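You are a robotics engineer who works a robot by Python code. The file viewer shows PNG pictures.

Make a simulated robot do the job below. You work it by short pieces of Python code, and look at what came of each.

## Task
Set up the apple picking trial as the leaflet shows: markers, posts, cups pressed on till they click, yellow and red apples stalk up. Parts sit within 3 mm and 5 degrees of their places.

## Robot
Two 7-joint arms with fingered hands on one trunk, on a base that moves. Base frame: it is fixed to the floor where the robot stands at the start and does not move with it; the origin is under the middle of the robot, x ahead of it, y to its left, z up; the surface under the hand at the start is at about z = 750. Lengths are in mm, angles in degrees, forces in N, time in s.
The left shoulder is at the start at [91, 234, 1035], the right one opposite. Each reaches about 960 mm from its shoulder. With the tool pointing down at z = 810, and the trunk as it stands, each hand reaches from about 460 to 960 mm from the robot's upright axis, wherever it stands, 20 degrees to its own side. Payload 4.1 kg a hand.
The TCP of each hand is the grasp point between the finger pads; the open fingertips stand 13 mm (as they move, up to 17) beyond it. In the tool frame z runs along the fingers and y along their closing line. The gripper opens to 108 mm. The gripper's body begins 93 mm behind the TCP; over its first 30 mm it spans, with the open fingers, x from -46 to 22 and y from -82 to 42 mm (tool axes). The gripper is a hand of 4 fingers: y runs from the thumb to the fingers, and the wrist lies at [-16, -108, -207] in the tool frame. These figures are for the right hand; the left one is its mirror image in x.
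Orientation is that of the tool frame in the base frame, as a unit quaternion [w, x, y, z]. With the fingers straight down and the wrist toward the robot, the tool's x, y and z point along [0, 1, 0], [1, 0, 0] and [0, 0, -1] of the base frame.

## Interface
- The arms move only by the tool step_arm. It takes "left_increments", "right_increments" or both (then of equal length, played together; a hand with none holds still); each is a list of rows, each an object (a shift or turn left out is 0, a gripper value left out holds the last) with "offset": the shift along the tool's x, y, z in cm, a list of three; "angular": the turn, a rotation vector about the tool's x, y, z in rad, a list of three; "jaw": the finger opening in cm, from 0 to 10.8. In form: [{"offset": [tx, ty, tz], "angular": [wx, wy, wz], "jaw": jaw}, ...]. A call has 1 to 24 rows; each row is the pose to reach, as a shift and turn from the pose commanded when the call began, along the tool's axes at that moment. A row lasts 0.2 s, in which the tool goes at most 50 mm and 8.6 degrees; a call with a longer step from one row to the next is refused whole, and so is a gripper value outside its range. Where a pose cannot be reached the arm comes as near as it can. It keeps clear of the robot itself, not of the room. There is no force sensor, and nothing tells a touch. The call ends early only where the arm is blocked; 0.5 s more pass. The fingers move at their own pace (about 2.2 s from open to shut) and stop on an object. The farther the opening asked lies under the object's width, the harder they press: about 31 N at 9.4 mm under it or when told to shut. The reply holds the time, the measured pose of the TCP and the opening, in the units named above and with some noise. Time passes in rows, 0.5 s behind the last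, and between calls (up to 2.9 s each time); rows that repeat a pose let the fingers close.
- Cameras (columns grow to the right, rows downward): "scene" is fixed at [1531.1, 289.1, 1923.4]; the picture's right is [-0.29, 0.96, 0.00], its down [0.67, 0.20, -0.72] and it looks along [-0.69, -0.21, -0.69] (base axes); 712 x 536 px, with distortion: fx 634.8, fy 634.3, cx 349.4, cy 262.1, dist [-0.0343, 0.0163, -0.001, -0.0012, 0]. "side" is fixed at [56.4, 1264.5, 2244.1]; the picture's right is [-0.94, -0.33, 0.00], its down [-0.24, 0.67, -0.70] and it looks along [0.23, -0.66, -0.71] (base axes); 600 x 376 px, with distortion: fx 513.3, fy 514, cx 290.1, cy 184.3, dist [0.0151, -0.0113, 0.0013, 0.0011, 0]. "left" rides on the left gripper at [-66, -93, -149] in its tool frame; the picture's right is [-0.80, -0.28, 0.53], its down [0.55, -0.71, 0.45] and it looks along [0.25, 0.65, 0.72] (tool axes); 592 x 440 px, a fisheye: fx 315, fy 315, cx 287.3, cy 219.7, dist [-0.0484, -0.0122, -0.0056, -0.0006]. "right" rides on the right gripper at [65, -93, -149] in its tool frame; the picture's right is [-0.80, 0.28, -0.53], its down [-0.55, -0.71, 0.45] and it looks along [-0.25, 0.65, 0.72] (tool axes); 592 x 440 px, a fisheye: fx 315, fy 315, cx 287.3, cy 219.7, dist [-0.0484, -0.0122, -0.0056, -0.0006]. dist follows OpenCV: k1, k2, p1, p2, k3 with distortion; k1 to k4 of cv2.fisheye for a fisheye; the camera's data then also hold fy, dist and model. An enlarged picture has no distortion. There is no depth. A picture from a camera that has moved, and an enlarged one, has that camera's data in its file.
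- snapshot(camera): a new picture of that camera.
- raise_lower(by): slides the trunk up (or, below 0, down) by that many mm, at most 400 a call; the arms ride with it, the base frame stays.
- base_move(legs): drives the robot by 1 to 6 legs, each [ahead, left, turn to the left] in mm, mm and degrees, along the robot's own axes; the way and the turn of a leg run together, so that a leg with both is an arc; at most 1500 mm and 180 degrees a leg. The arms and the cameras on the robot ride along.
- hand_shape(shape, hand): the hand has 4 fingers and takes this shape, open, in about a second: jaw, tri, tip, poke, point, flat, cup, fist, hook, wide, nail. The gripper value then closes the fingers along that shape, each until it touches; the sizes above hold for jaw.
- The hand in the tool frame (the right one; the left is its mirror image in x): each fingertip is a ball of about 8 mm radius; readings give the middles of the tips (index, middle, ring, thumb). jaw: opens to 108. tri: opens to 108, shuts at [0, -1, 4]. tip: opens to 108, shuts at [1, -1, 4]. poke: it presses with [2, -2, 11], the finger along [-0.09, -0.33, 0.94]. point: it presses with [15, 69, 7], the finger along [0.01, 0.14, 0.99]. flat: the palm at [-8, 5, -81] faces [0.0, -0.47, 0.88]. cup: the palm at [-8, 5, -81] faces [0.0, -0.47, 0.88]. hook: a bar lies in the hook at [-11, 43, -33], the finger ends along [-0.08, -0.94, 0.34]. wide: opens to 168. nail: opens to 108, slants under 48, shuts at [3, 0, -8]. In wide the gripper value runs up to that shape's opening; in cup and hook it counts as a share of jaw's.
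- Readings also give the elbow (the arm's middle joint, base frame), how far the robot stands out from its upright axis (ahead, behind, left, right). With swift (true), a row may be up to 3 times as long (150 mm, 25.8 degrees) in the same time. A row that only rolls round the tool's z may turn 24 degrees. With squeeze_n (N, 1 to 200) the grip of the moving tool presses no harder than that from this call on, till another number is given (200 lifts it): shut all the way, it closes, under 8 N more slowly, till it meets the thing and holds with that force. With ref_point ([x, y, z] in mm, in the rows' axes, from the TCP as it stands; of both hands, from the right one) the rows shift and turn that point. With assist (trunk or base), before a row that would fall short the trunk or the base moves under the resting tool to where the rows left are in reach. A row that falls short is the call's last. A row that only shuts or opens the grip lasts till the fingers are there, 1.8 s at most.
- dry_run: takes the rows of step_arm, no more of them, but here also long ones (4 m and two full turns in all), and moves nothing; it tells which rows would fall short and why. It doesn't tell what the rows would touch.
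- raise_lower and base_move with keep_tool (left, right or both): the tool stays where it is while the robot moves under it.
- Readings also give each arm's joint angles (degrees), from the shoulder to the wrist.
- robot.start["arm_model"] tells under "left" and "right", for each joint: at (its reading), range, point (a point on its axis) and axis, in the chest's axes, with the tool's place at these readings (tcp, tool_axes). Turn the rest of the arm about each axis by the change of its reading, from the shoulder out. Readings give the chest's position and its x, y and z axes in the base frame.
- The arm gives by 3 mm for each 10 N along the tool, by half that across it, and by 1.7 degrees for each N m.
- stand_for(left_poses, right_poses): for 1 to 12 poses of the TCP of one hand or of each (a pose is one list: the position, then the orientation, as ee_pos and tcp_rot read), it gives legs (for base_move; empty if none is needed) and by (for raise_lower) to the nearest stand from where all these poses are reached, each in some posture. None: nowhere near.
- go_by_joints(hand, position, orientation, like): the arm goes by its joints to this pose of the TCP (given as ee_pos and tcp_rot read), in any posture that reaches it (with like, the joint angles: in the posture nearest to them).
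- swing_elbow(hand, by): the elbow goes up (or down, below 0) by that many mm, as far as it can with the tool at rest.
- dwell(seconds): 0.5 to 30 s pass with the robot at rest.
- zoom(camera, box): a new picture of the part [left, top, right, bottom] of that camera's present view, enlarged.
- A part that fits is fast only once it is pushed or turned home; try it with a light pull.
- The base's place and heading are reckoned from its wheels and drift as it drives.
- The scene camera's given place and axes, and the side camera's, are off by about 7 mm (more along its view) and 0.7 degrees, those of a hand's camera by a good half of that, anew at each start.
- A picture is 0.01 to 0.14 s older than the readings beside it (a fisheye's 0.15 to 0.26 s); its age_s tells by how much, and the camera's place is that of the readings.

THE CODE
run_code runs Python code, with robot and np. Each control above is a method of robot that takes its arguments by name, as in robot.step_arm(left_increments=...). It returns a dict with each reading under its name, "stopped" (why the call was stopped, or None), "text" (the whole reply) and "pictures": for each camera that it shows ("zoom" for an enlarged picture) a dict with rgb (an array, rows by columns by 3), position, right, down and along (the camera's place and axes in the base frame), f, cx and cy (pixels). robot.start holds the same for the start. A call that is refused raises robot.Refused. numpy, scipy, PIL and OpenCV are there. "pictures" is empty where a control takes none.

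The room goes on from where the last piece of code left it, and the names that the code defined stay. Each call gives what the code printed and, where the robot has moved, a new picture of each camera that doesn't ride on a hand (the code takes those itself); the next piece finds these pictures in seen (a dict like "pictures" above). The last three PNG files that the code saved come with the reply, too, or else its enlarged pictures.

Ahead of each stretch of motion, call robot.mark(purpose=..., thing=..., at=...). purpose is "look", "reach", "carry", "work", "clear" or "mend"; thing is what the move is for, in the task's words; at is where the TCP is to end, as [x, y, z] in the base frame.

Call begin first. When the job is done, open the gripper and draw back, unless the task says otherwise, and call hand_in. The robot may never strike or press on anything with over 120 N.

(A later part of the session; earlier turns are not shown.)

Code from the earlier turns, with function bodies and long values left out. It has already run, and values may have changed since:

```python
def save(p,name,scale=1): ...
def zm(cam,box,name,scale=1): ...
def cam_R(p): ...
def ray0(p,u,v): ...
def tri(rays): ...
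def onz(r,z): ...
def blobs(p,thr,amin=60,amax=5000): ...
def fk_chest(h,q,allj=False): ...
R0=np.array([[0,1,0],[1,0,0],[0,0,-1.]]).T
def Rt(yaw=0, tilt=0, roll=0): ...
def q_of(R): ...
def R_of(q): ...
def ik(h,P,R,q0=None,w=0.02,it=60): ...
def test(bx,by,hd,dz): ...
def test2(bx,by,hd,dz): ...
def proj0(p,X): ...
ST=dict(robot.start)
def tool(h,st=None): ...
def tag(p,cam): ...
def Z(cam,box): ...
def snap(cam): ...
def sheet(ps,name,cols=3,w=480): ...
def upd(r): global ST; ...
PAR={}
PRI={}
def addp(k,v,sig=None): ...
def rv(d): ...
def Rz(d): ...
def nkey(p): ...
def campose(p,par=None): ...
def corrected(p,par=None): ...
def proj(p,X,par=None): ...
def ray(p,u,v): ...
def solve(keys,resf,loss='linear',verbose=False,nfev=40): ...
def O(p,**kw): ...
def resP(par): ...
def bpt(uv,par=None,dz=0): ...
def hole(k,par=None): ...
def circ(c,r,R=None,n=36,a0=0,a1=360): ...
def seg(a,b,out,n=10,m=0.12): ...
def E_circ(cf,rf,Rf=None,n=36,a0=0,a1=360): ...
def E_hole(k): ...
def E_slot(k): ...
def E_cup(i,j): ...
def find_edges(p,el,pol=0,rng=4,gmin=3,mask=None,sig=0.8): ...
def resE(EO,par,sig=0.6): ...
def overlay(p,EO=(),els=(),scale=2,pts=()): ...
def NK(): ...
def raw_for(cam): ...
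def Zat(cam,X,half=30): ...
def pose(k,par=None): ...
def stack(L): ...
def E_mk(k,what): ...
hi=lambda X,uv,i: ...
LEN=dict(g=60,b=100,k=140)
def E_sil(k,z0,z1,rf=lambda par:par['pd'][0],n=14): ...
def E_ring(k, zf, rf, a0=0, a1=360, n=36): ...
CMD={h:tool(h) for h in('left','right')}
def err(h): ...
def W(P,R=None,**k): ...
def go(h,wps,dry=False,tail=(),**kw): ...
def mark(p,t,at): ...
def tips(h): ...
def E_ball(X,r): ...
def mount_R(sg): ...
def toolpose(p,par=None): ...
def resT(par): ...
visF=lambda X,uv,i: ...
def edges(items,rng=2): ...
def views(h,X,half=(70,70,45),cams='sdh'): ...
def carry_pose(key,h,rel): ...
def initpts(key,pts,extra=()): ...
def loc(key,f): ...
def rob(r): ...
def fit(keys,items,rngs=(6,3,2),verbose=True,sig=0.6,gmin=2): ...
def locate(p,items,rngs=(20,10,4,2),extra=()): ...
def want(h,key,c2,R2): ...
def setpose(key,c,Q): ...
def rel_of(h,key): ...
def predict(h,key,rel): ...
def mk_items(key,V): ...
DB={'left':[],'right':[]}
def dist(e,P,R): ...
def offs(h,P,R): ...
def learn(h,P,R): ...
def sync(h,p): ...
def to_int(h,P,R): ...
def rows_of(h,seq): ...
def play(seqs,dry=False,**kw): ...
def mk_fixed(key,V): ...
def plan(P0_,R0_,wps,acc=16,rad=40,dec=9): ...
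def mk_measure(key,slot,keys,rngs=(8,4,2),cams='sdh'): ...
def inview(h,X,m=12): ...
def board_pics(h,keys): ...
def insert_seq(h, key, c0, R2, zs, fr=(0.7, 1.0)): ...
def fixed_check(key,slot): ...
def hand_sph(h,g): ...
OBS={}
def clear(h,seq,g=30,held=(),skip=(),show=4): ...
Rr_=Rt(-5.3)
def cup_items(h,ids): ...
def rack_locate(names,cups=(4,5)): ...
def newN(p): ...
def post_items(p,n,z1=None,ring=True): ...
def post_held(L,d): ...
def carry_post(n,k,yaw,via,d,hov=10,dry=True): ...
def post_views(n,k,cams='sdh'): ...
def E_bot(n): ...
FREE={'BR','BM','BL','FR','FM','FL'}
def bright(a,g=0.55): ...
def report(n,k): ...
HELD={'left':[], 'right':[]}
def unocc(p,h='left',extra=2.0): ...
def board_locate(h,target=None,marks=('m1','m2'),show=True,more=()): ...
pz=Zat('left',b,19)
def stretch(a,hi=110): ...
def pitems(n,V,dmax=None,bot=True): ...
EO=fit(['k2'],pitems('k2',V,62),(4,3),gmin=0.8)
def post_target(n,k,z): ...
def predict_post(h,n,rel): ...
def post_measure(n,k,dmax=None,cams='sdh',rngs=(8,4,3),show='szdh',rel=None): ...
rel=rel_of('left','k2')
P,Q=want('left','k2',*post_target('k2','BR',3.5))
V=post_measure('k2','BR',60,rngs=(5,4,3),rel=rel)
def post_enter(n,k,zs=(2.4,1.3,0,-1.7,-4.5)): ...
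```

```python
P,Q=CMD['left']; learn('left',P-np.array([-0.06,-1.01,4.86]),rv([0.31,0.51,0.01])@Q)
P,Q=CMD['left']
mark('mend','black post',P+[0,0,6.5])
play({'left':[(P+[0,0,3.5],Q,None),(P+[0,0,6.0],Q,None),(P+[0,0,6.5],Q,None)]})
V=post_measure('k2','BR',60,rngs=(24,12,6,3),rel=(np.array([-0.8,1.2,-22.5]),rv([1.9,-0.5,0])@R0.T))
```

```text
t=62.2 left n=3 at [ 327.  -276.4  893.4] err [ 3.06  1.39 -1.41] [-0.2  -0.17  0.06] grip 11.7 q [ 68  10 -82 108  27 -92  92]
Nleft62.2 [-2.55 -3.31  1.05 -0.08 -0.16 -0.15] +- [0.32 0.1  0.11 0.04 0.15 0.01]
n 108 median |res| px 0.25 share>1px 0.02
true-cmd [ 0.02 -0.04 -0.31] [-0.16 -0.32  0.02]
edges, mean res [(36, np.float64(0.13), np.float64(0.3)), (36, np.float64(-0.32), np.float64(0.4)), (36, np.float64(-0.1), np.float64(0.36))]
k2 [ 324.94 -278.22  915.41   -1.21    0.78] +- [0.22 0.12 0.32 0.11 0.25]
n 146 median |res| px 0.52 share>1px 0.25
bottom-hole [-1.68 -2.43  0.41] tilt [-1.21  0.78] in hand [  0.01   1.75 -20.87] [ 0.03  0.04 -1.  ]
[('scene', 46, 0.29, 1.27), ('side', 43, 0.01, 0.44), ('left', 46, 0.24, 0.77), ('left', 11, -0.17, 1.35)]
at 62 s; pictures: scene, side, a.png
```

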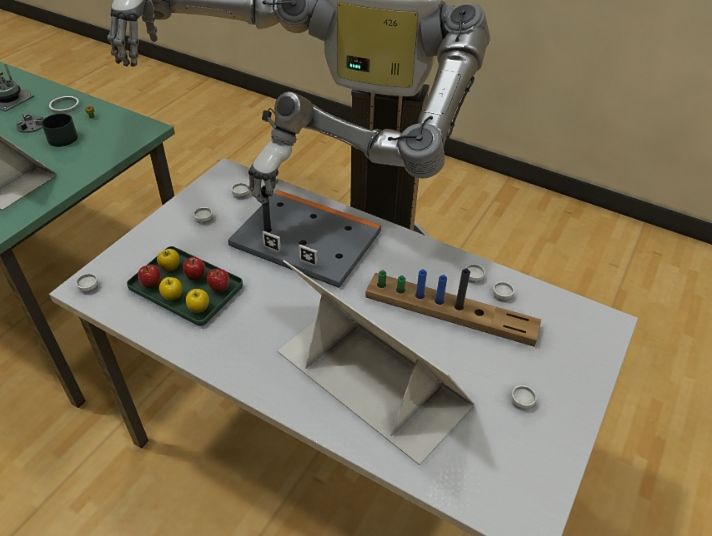

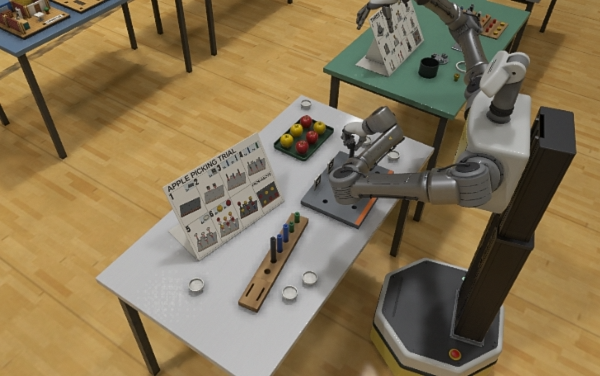

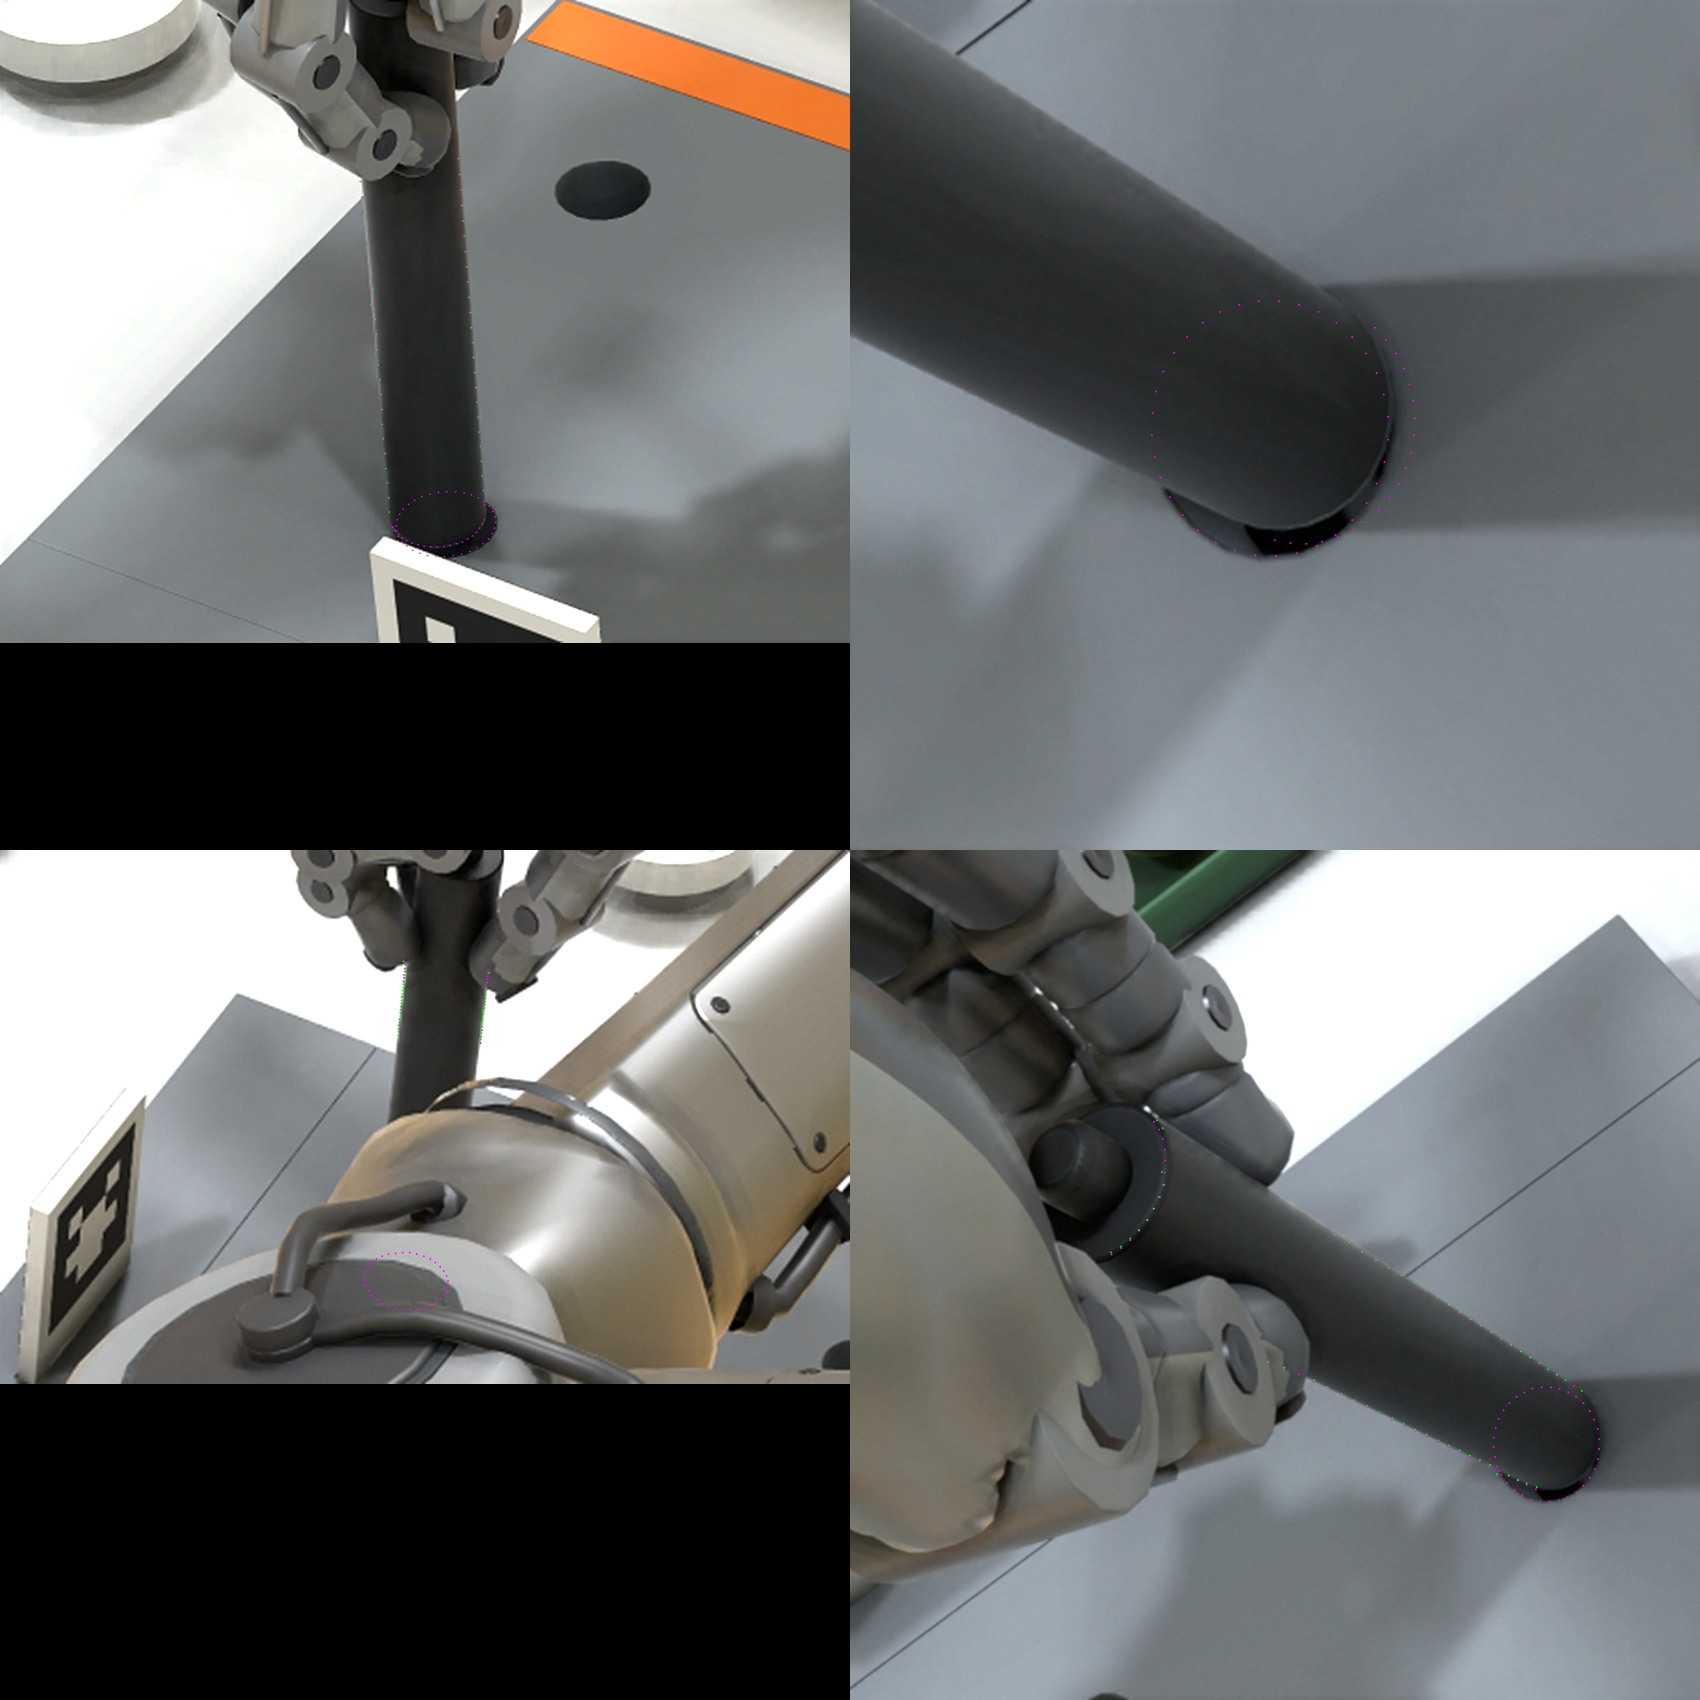

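```python
def pitems(n,V,dmax=None,bot=True):
    L=PAR['L'+n[0]][0]; zb=PAR['board'][2]; up=lambda X,uv,i:X[2]>zb+1.5; its=[]; d=-rel_of('left',n)[0][2]
    if 's' in V: its+=[(V['s'],E_sil(n,-d-24,-L+2,n=24),0,up)]+([(V['s'],E_bot(n),0)] if bot else [])
    if 'd' in V:
        its+=[(V['d'],E_sil(n,-d-16,-L+2 if dmax is None else -dmax,n=24),0,up)]+([(V['d'],E_bot(n),0)] if dmax is None and bot else [])
    if 'h' in V:
        its+=[(V['h'],E_sil(n,-d-26,-L+2,n=24),0,up),(V['h'],E_ring(n,lambda par:-0.3,lambda par:par['pd'][0],-40,70,14),0)]
    if 'z' in V and bot: its+=[(V['z'],E_bot(n),1 if n[0]=='k' else 0)]
    return its
PAR['k2'][2]+=1.2; PAR['k2'][4]-=0.6; PRI['k2']=PAR['k2'].copy()
EO=fit(['k2'],pitems('k2',V,60),(8,5,3),gmin=0.8); report('k2','BR')
print([(m['p']['cam'],len(m['idx']),float(resE([m],PAR,1).mean().round(2)),float(resE([m],PAR,1).std().round(2))) for m in EO if len(m['idx'])])
ps=Zat('scene',hole('BR')+[0,0,3],20)
sheet([stretch(overlay(p,EO,[E_hole('BR'),E_bot('k2')]),100) for p in [ps,V['z']]],'a.png',2,1000)
```

```text
k2 [ 323.84 -278.27  916.77   -1.     -0.5 ] +- [0.05 0.08 0.06 0.04 0.03]
n 182 median |res| px 0.49 share>1px 0.32
bottom-hole [ 0.37 -1.98  1.75] tilt [-1.  -0.5] in hand [ -0.38   0.76 -22.26] [ 0.02  0.02 -1.  ]
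[('scene', 45, 0.11, 1.8), ('scene', 17, -0.69, 1.3), ('side', 44, -0.09, 0.44), ('left', 44, -0.05, 0.51), ('left', 12, 0.69, 1.63), ('left', 20, 0.08, 0.63)]
at 62 s; pictures: a.png
```

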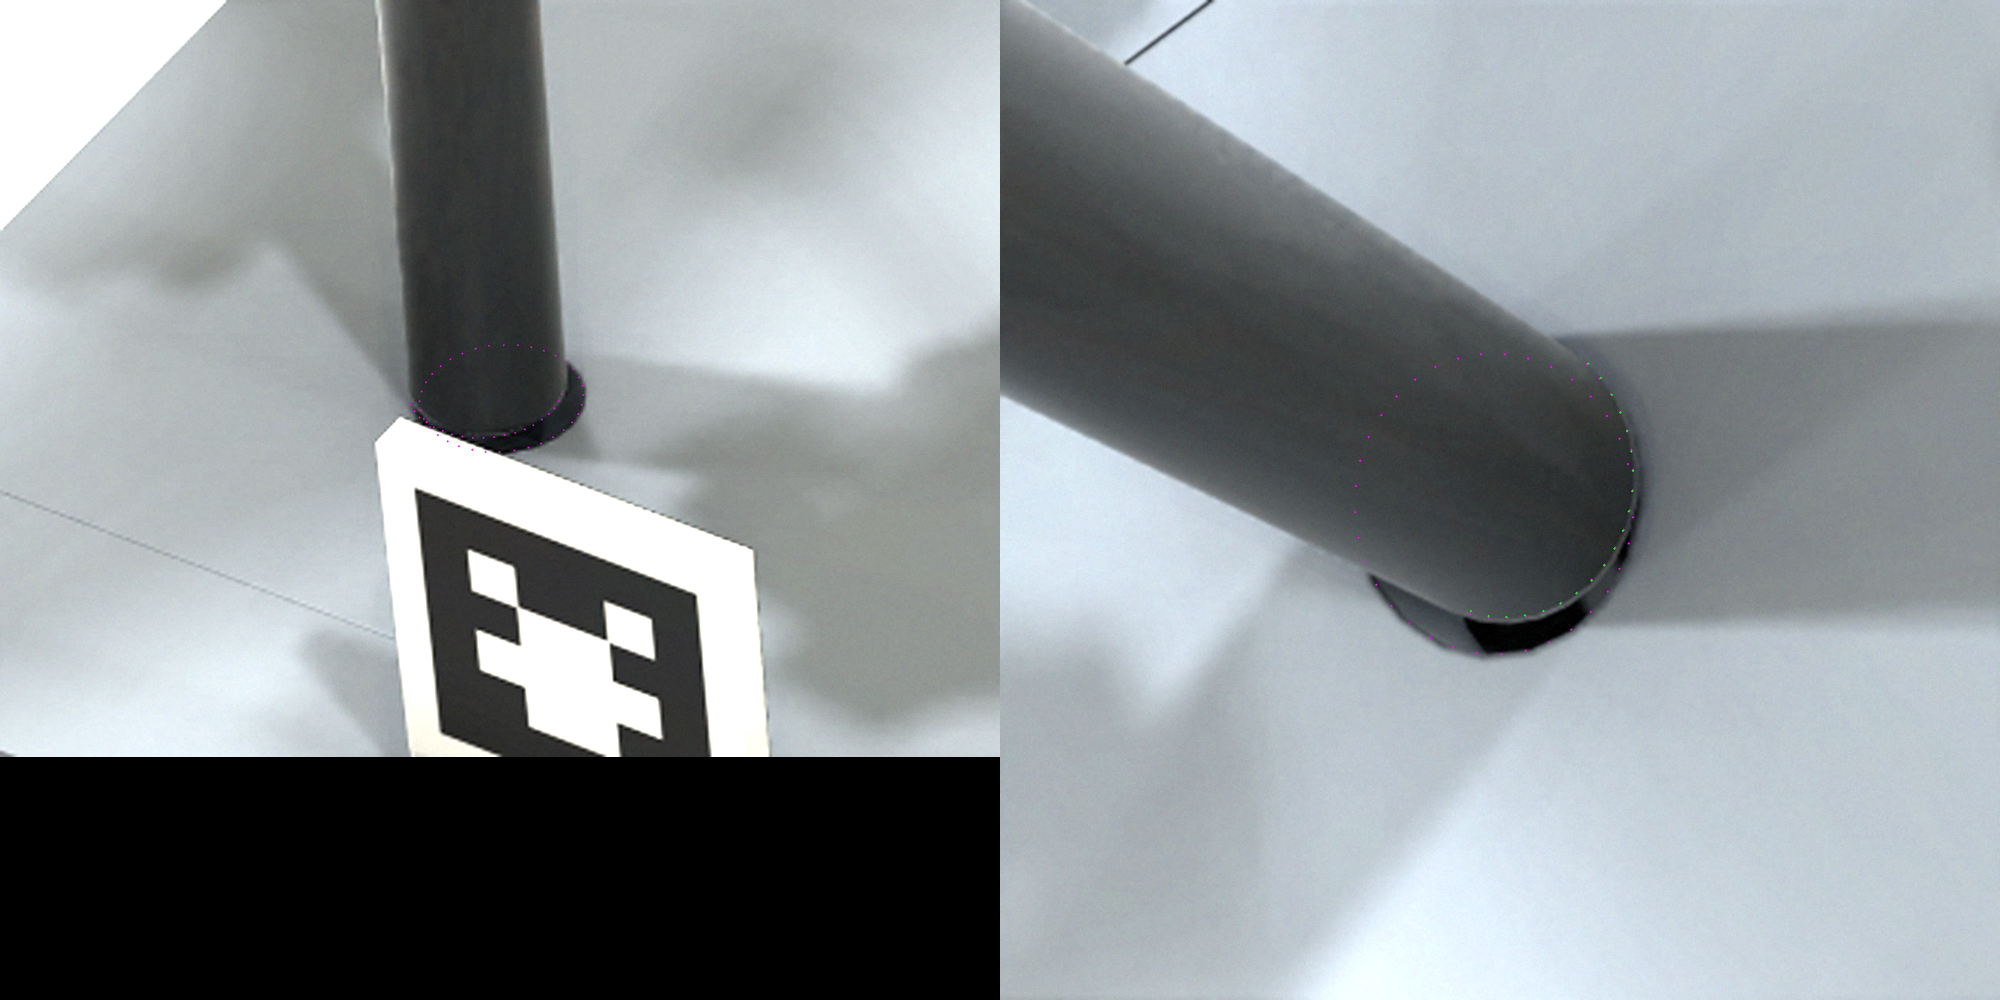

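```python
def nudge(h,d,n=2):
    P,Q=CMD[h]; d=np.array(d,float); play({h:[(P+d*f,Q,None) for f in ([0.7,1] if n==2 else np.linspace(0,1,n+1)[1:])]})
rel=rel_of('left','k2'); nudge('left',[-0.37,1.98,-0.5])
V=post_measure('k2','BR',60,rngs=(8,5,3),rel=rel,show='sz')
```

```text
t=63.1 left n=2 at [ 326.  -274.6  892.8] err [ 2.41  1.25 -1.19] [-0.03  0.15  0.04] grip 11.6 q [ 68  10 -82 108  27 -92  92]
Nleft63.1 [-3.19 -3.12  1.46 -0.03 -0.07 -0.02] +- [0.33 0.1  0.11 0.04 0.15 0.01]
n 108 median |res| px 0.27 share>1px 0.06
true-cmd [0.64 0.08 0.36] [-0.01  0.   -0.  ]
edges, mean res [(36, np.float64(0.12), np.float64(0.31)), (36, np.float64(-0.4), np.float64(0.49)), (36, np.float64(-0.09), np.float64(0.36))]
k2 [ 323.78 -276.5   915.82   -0.84   -0.7 ] +- [0.06 0.06 0.08 0.03 0.03]
n 179 median |res| px 0.49 share>1px 0.3
bottom-hole [0.78 0.18 0.8 ] tilt [-0.84 -0.7 ] in hand [ -0.76   0.51 -21.46] [ 0.01  0.02 -1.  ]
[('scene', 47, 0.46, 1.65), ('scene', 18, -1.79, 1.55), ('side', 44, -0.07, 0.32), ('left', 45, -0.12, 0.68), ('left', 8, 0.03, 0.47), ('left', 17, 0.08, 0.62)]
at 63 s; pictures: scene, side, a.png
```

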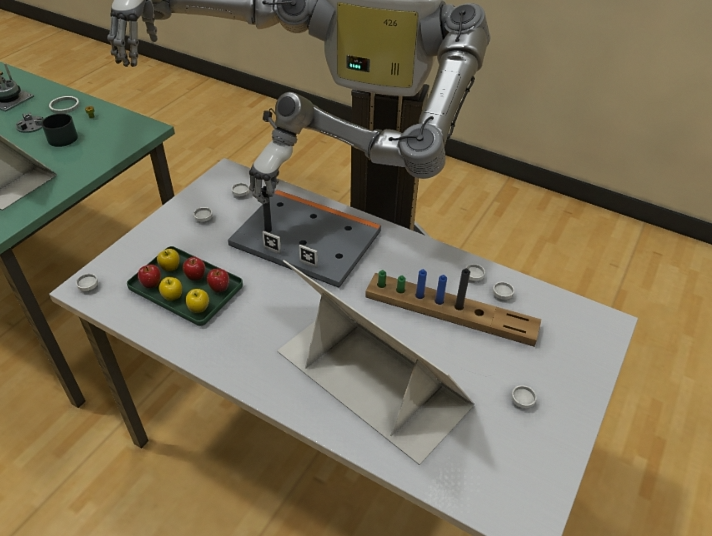

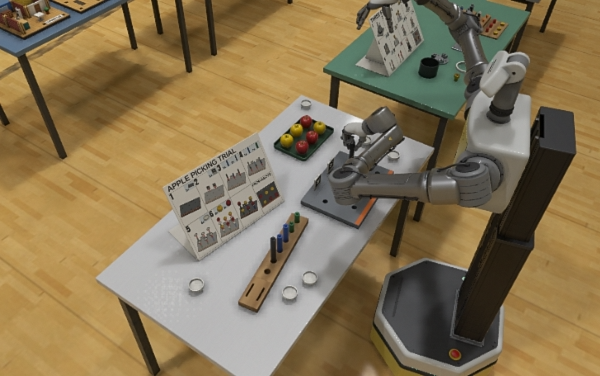

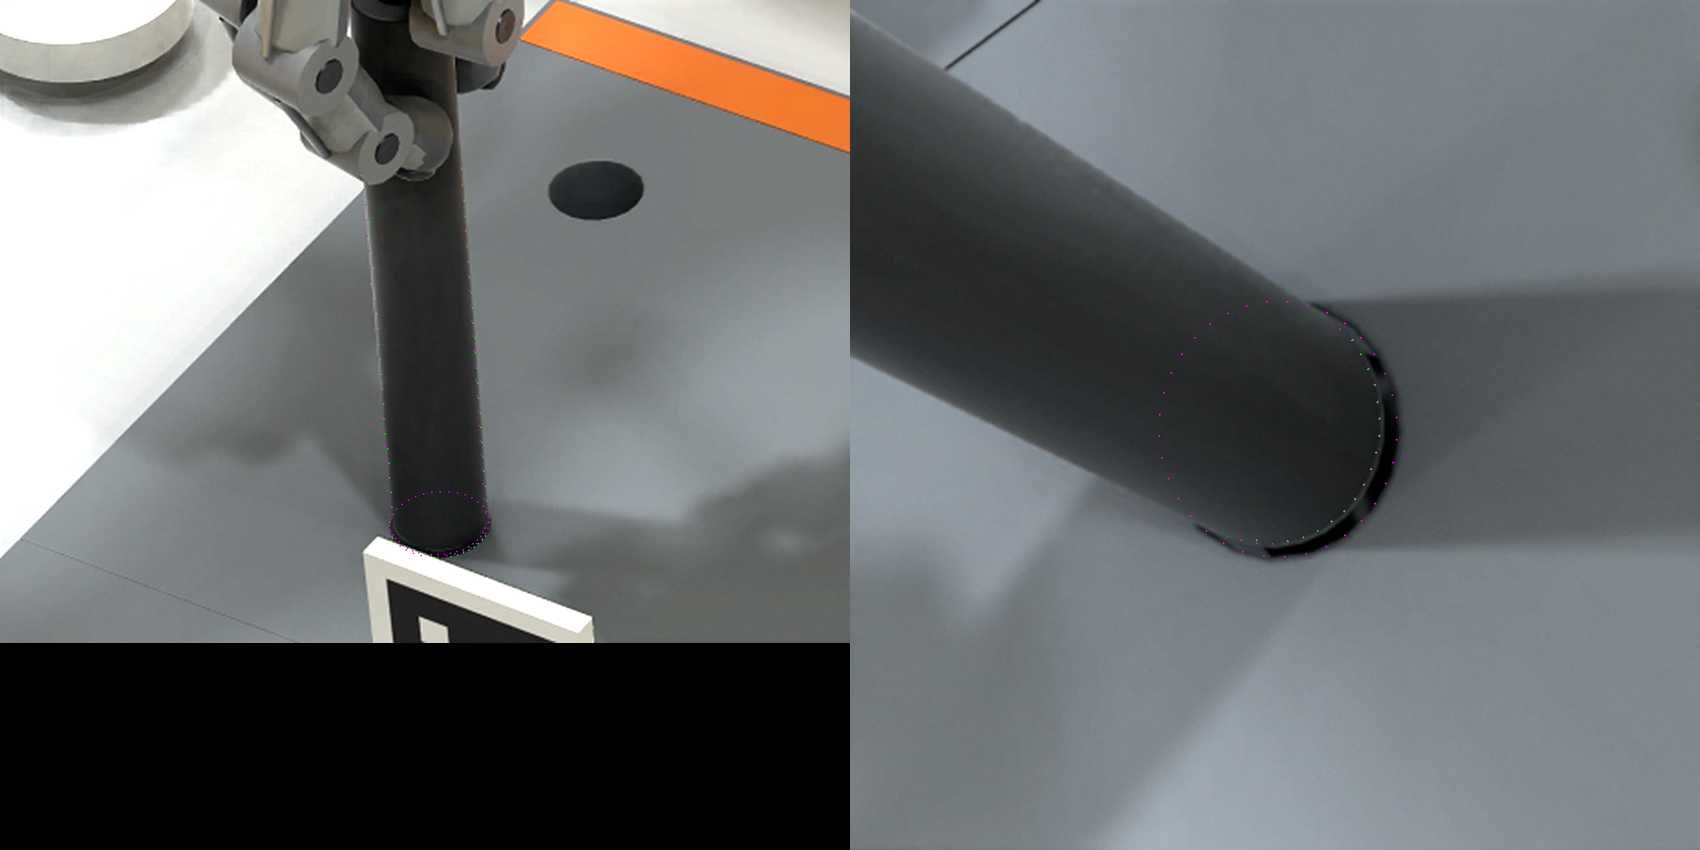

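```python
def entered(n,k,rel):
    P,Q=CMD['left']; old=list(DB['left'])
    board_locate('left',k,show=False); dz=CMD['left'][0][2]-P[2]
    if dz>1.3: DB['left']=old; CMD['left']=(P,Q); print('NOT IN: the arm gave by',dz)
    predict_post('left',n,rel); c,R=pose(n)
    V={'s':Zat('scene',[hole(k)],22),'h':Zat('left',[hole(k),c],26),'z':Zat('left',[hole(k)],19)}
    sheet([stretch(overlay(V[j],els=[E_hole(k),E_sil(n,-3,-PAR['L'+n[0]][0]),E_ring(n,lambda par:-0.3,lambda par:par['pd'][0])]),130) for j in 'szh'],'a.png',3,650)
    return dz
PAR['k2'][2]+=0.8; rel=rel_of('left','k2'); P,Q=CMD['left']; mark('carry','black post',P-[0,0,19])
play({'left':[(P+[-0.25,-0.08,-z],Q,None) for z in (0.8,1.8,3.0,4.5)]})
entered('k2','BR',rel)
```

```text
t=64.4 left n=4 at [ 326.3 -274.3  888.5] err [ 2.32  1.56 -1.36] [-0.02  0.15  0.04] grip 11.3 q [ 68  10 -83 108  27 -91  92]
Nleft64.4 [-2.75 -2.43  1.46  0.01 -0.14 -0.1 ] +- [0.31 0.1  0.11 0.04 0.15 0.01]
n 108 median |res| px 0.27 share>1px 0.03
true-cmd [-0.54 -0.04  0.47] [-0.05 -0.04 -0.02]
edges, mean res [(36, np.float64(0.09), np.float64(0.33)), (36, np.float64(-0.3), np.float64(0.47)), (36, np.float64(-0.08), np.float64(0.34))]
at 64 s; pictures: scene, side, a.png
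```

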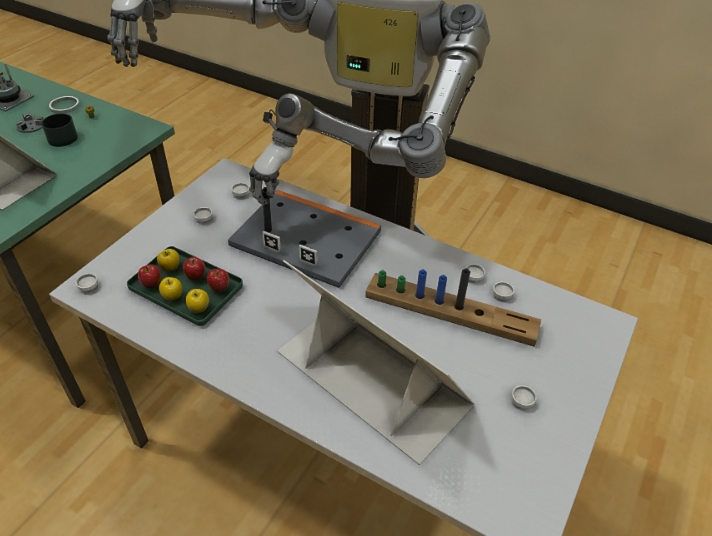

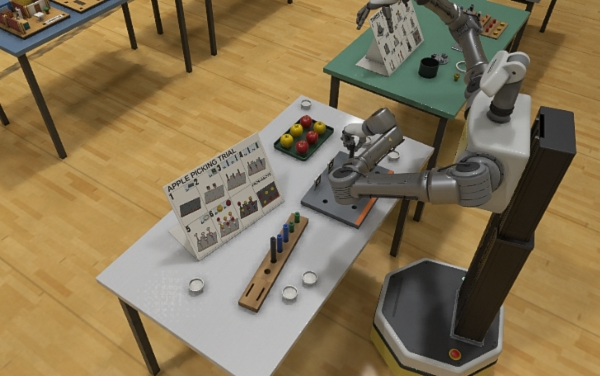

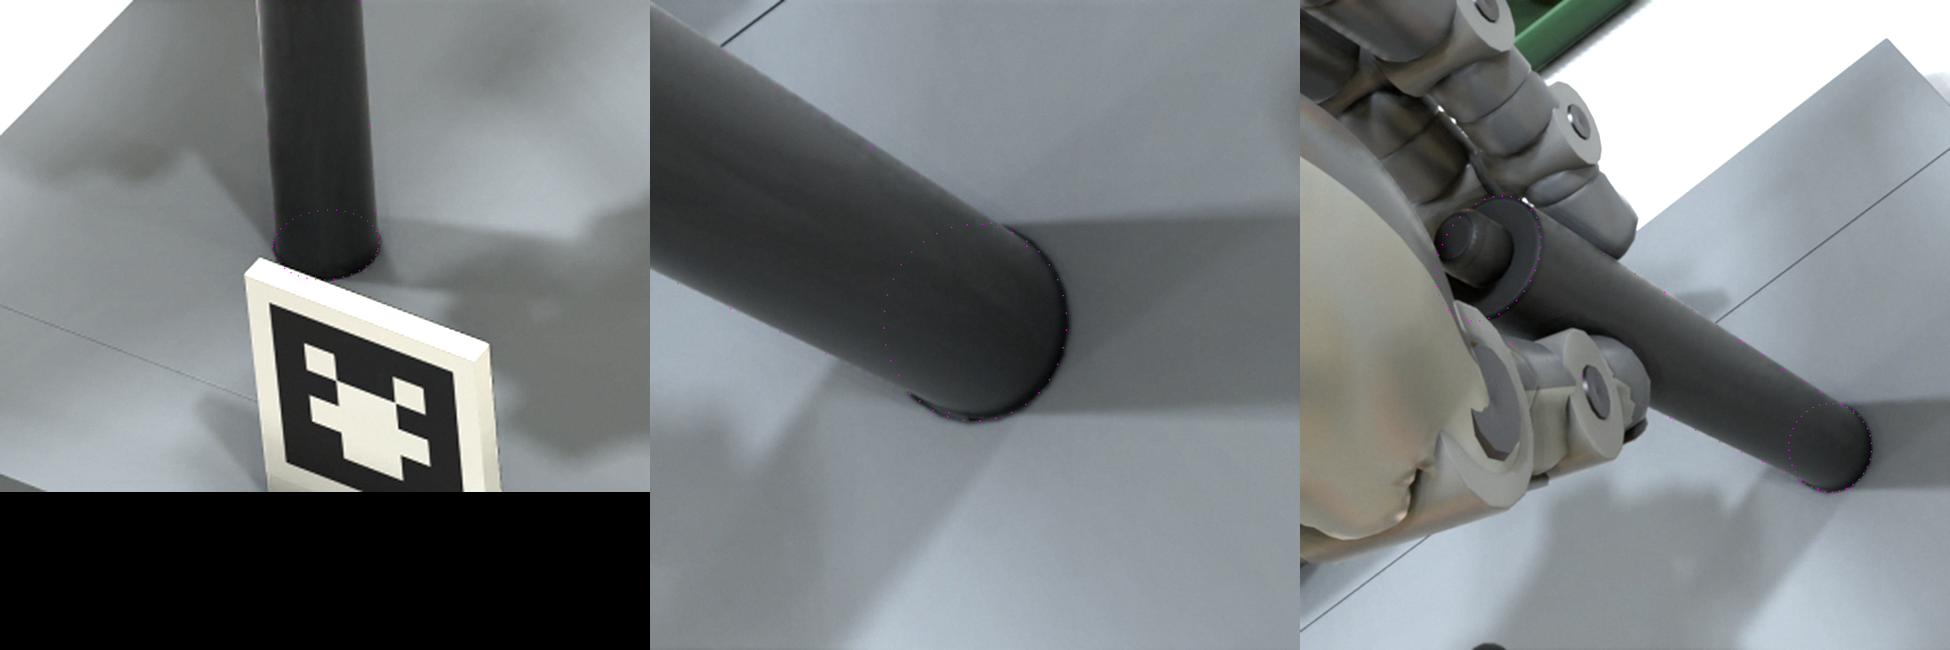

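```python
def seat(n,k,depth=17.6):
    P,Q=want('left',n,*post_target(n,k,-depth)); go('left',[W(P,Q,v=6)])
    PAR[n]=np.r_[hole(k)+[0,0,PAR['L'+n[0]][0]-18],0,0]; PRI[n]=PAR[n].copy(); FREE.discard(k); OBS[k]=[(*hole(k)[:2],10,PAR[n][2]+8)]; HELD['left']=[]; ON[k]=n
ON={}
def to_rack(n,d,via,k,what):
    P,Q=CMD['left']; G=PAR[n][:3]+Rr_@[0,-0.8,0]+[0,0,-d]
    seq=[(P,Q,3.8)]+plan(P,Q,[W(P+[0,0,85],v=30,r=35,jaw=3.8)]+via+[W(G+[0,0,d+70],Rr_,r=35,jaw=3.8),W(G+[0,0,d+28],v=30)])
    assert clear('left',seq,38,skip=[k])>8
    mark('reach',what,G); play({'left':seq})
def post_check(k,cams='sd'):
    n=ON[k]; c=PAR[n][:3]; V=views('left',[c,hole(k)],(22,22,22),cams)
    EO=fit([n],[it for j in V for it in post_items(V[j],n)],(10,6,3),verbose=False); print(k,'top-hole',PAR[n][:3]-hole(k),'tilt',PAR[n][3:],[len(m['idx']) for m in EO])
    sheet([overlay(V[j],EO) for j in V],'a.png',2,700)
seat('k2','BR')
to_rack('k1',21,[W([400,60,985],Rt(-11),r=80)],'BR','black post')
post_check('BR'); rack_locate(['k1','b2','b1','g2'])
```

```text
t=65.7 left n=4 at [ 327.1 -276.7  875.2] err [2.22 0.98 0.01] [-0.35  0.11  0.06] grip 11.4 q [ 68  10 -84 106  26 -90  92]
21 rows, clearance [('k1', (15.1, 0)), ('sR', (49.5, 5)), ('b2', (59.2, 0)), ('b1', (92.8, 0))]
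t=71.5 left n=21 at [457.1 269.2 924.1] err [ 1.26  0.02 -0.1 ] [ 0.08 -0.08 -0.13] grip 38.4 q [ 45  76 -58 117  46 -55  58]
BR top-hole [ -0.18  -0.29 122.11] tilt [0.02 0.12] [28, 33, 28, 34]
Nleft71.5 [-2.27 -0.82  0.77  0.08 -0.11 -0.11] +- [0.06 0.03 0.07 0.02 0.04 0.02]
n 251 median |res| px 0.35 share>1px 0.13
true-cmd [-0.86 -0.33 -0.18] [ 0.11 -0.18 -0.24]
at 71 s; pictures: scene, side, a.png, b.png
```

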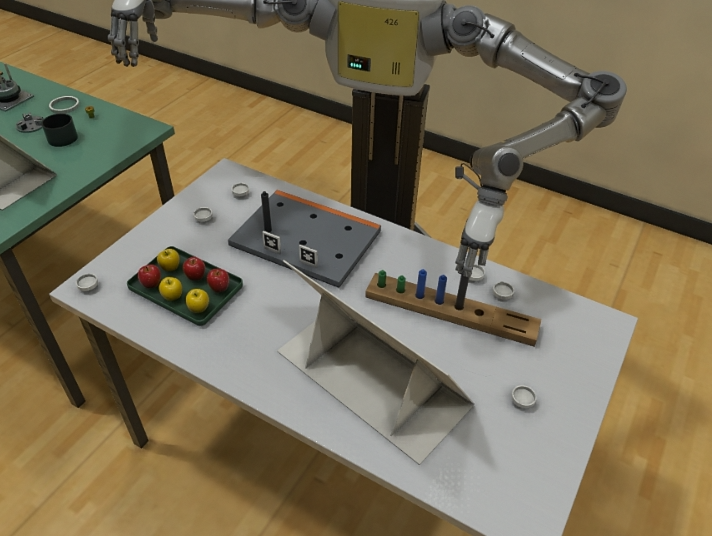

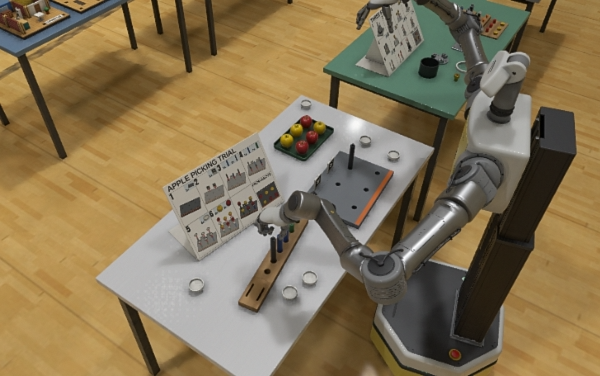

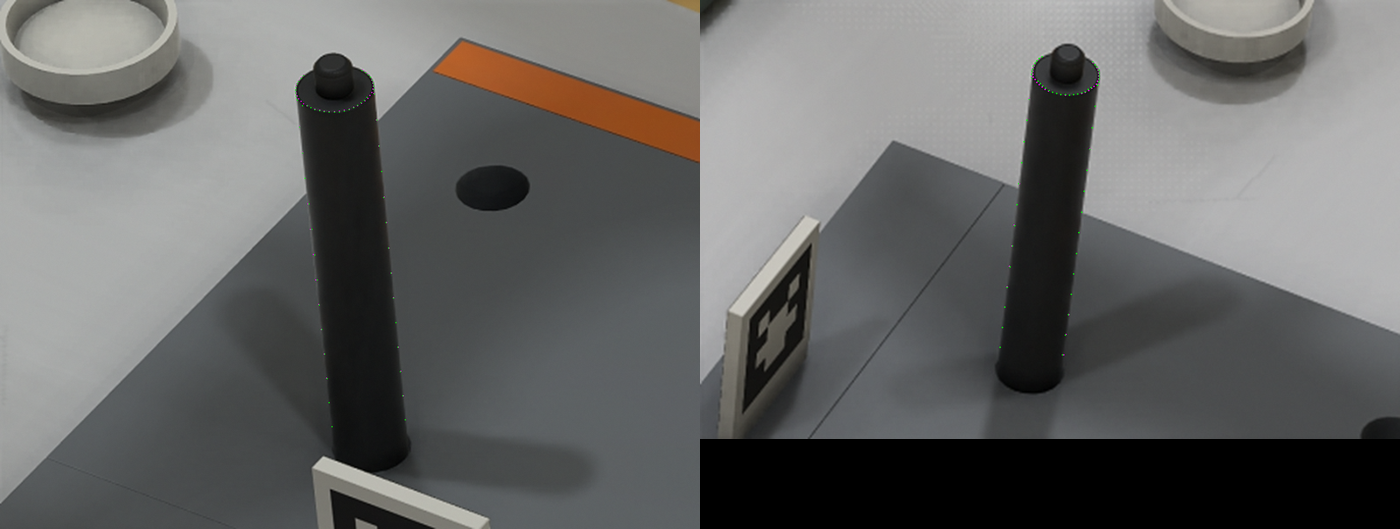

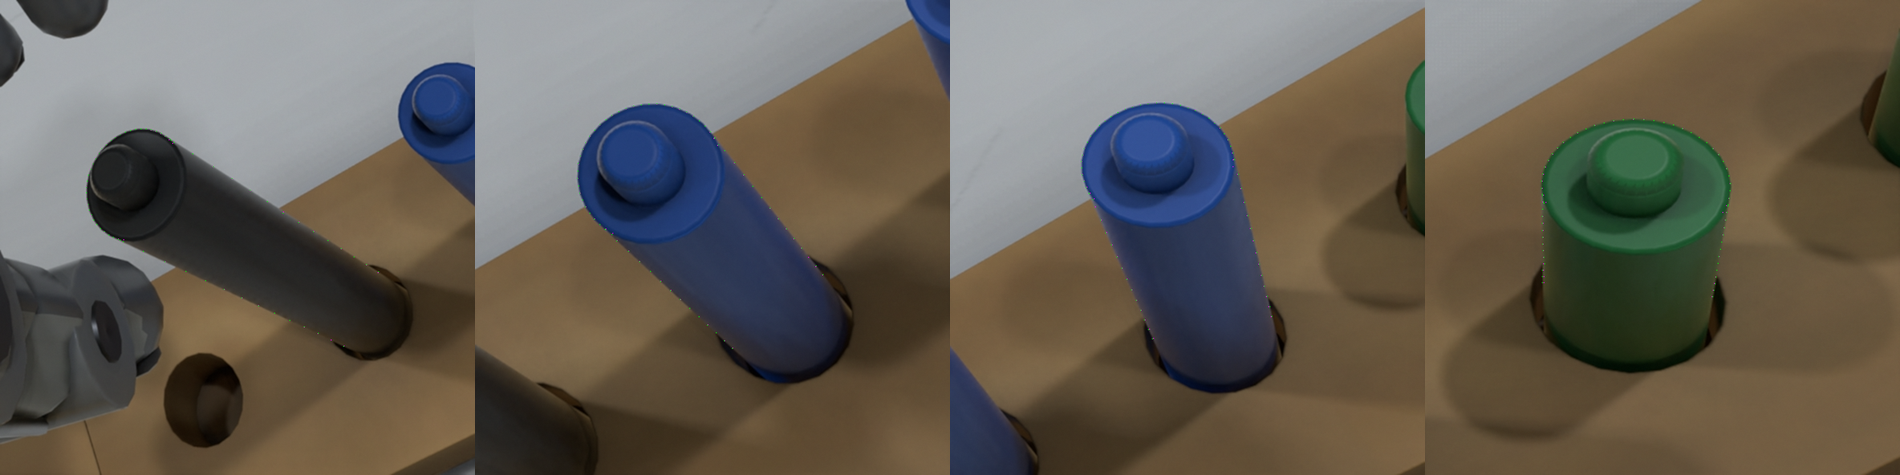

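```python
def axis_R(a):
    a=np.array(a,float); a/=np.linalg.norm(a); w=np.cross([0,0,-1.],a); return rv(np.degrees(w))@R0.T
RELP=(np.array([-0.3,1.4,-22.]),axis_R([0.005,0.027,-1]))
def tool_for(rel,c,yaw):
    Q=Rt(yaw); a=(Q@rel[1])[:,2]; Q=rv(np.degrees(np.cross(a,[0,0,1.])))@Q; return c-Q@rel[0],Q
def grip_post(n,d,what):
    G=PAR[n][:3]+Rr_@[0,-0.8,0]+[0,0,-d]; mark('reach',what,G)
    go('left',[W(G+[0,0,d+8],Rr_,v=16,r=8),W(G,v=14)],tail=[0],squeeze_n=18); print(ST['left_fingertips'])
    assert 8<ST['left_grip_width']<17
    return G
def carry_post(n,k,yaw,via,d,what,hov=7,dry=False):
    P,Q=CMD['left']; L=LEN[n[0]]; rel=(np.array([RELP[0][0],RELP[0][1],-d-1.]),RELP[1]); Tg,Rp=tool_for(rel,hole(k)+[0,0,L+hov],yaw)
    wps=[W(P+[0,0,26],v=14,r=0)]+via+[W(Tg+[0,0,40],Rp,r=30),W(Tg,v=22)]
    seq=plan(P,Q,wps); assert clear('left',seq,14,post_held(L,d),skip=[n])>8
    if dry: return play({'left':seq},dry=True)
    mark('carry',what,Tg-[0,0,hov+18]); play({'left':seq}); del OBS[n]; HELD['left']=post_held(L,d); print(ST['left_fingertips'])
    return rel
G=grip_post('k1',21,'black post')
rel=carry_post('k1','BL',-40,[W(G+[0,0,70],r=30),W([392,215,950],Rt(-14),r=60)],21,'black post')
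V=post_measure('k1','BL',None,cams='sh',rngs=(24,12,6,3),rel=rel); save(Zat('side',[hole('BL'),PAR['k1'][:3]],24),'b.png')
```

```text
t=74.4 left n=6 at [458.1 270.  873.2] err [ 2.26  0.82 -2.  ] [0.09 0.24 0.36] grip 14.3 q [ 41  72 -59 113  40 -52  59]
[[-9.3, 14.2, 4.1], [9.3, 13.2, 3.5], [26.9, -7.6, -61.4], [-0.1, -15.4, 3.2]]
16 rows, clearance [('b2', (15.4, 33)), ('b1', (37.5, 33)), ('g1', (39.2, 33)), ('g2', (40.6, 33))]
t=78.1 left n=16 at [369.  -60.2 899.9] err [ 1.84  1.91 -0.12] [-0.29  0.12  0.2 ] grip 11.7 q [ 54  45 -71 126  34 -67  55]
[[-8.6, 14.0, 3.9], [8.5, 12.1, 3.8], [27.0, -4.0, -71.1], [-0.4, -14.0, 3.3]]
Nleft78.1 [-1.55 -2.37 -0.58 -0.05  0.04  0.03] +- [0.07 0.05 0.06 0.02 0.02 0.01]
n 284 median |res| px 0.53 share>1px 0.26
true-cmd [0.03 0.23 0.06] [-0.4   0.14  0.13]
edges, mean res [(36, np.float64(0.05), np.float64(1.59)), (36, np.float64(-0.01), np.float64(0.82)), (36, np.float64(-0.07), np.float64(0.58)), (36, np.float64(0.16), np.float64(0.54)), (70, np.float64(-0.51), np.float64(0.69)), (70, np.float64(-0.57), np.float64(0.6))]
k1 [366.53 -63.26 923.16   0.76  -0.6 ] +- [0.07 0.06 0.07 0.03 0.03]
n 146 median |res| px 0.5 share>1px 0.29
bottom-hole [0.48 1.53 8.14] tilt [ 0.76 -0.6 ] in hand [ -1.53   1.07 -23.06] [-0.02  0.03 -1.  ]
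[('scene', 48, -0.01, 0.71), ('scene', 20, -0.59, 0.66), ('left', 45, 0.56, 1.17), ('left', 13, 0.08, 0.78), ('left', 20, 0.38, 0.61)]
at 78 s; pictures: scene, side, a.png, b.png
```

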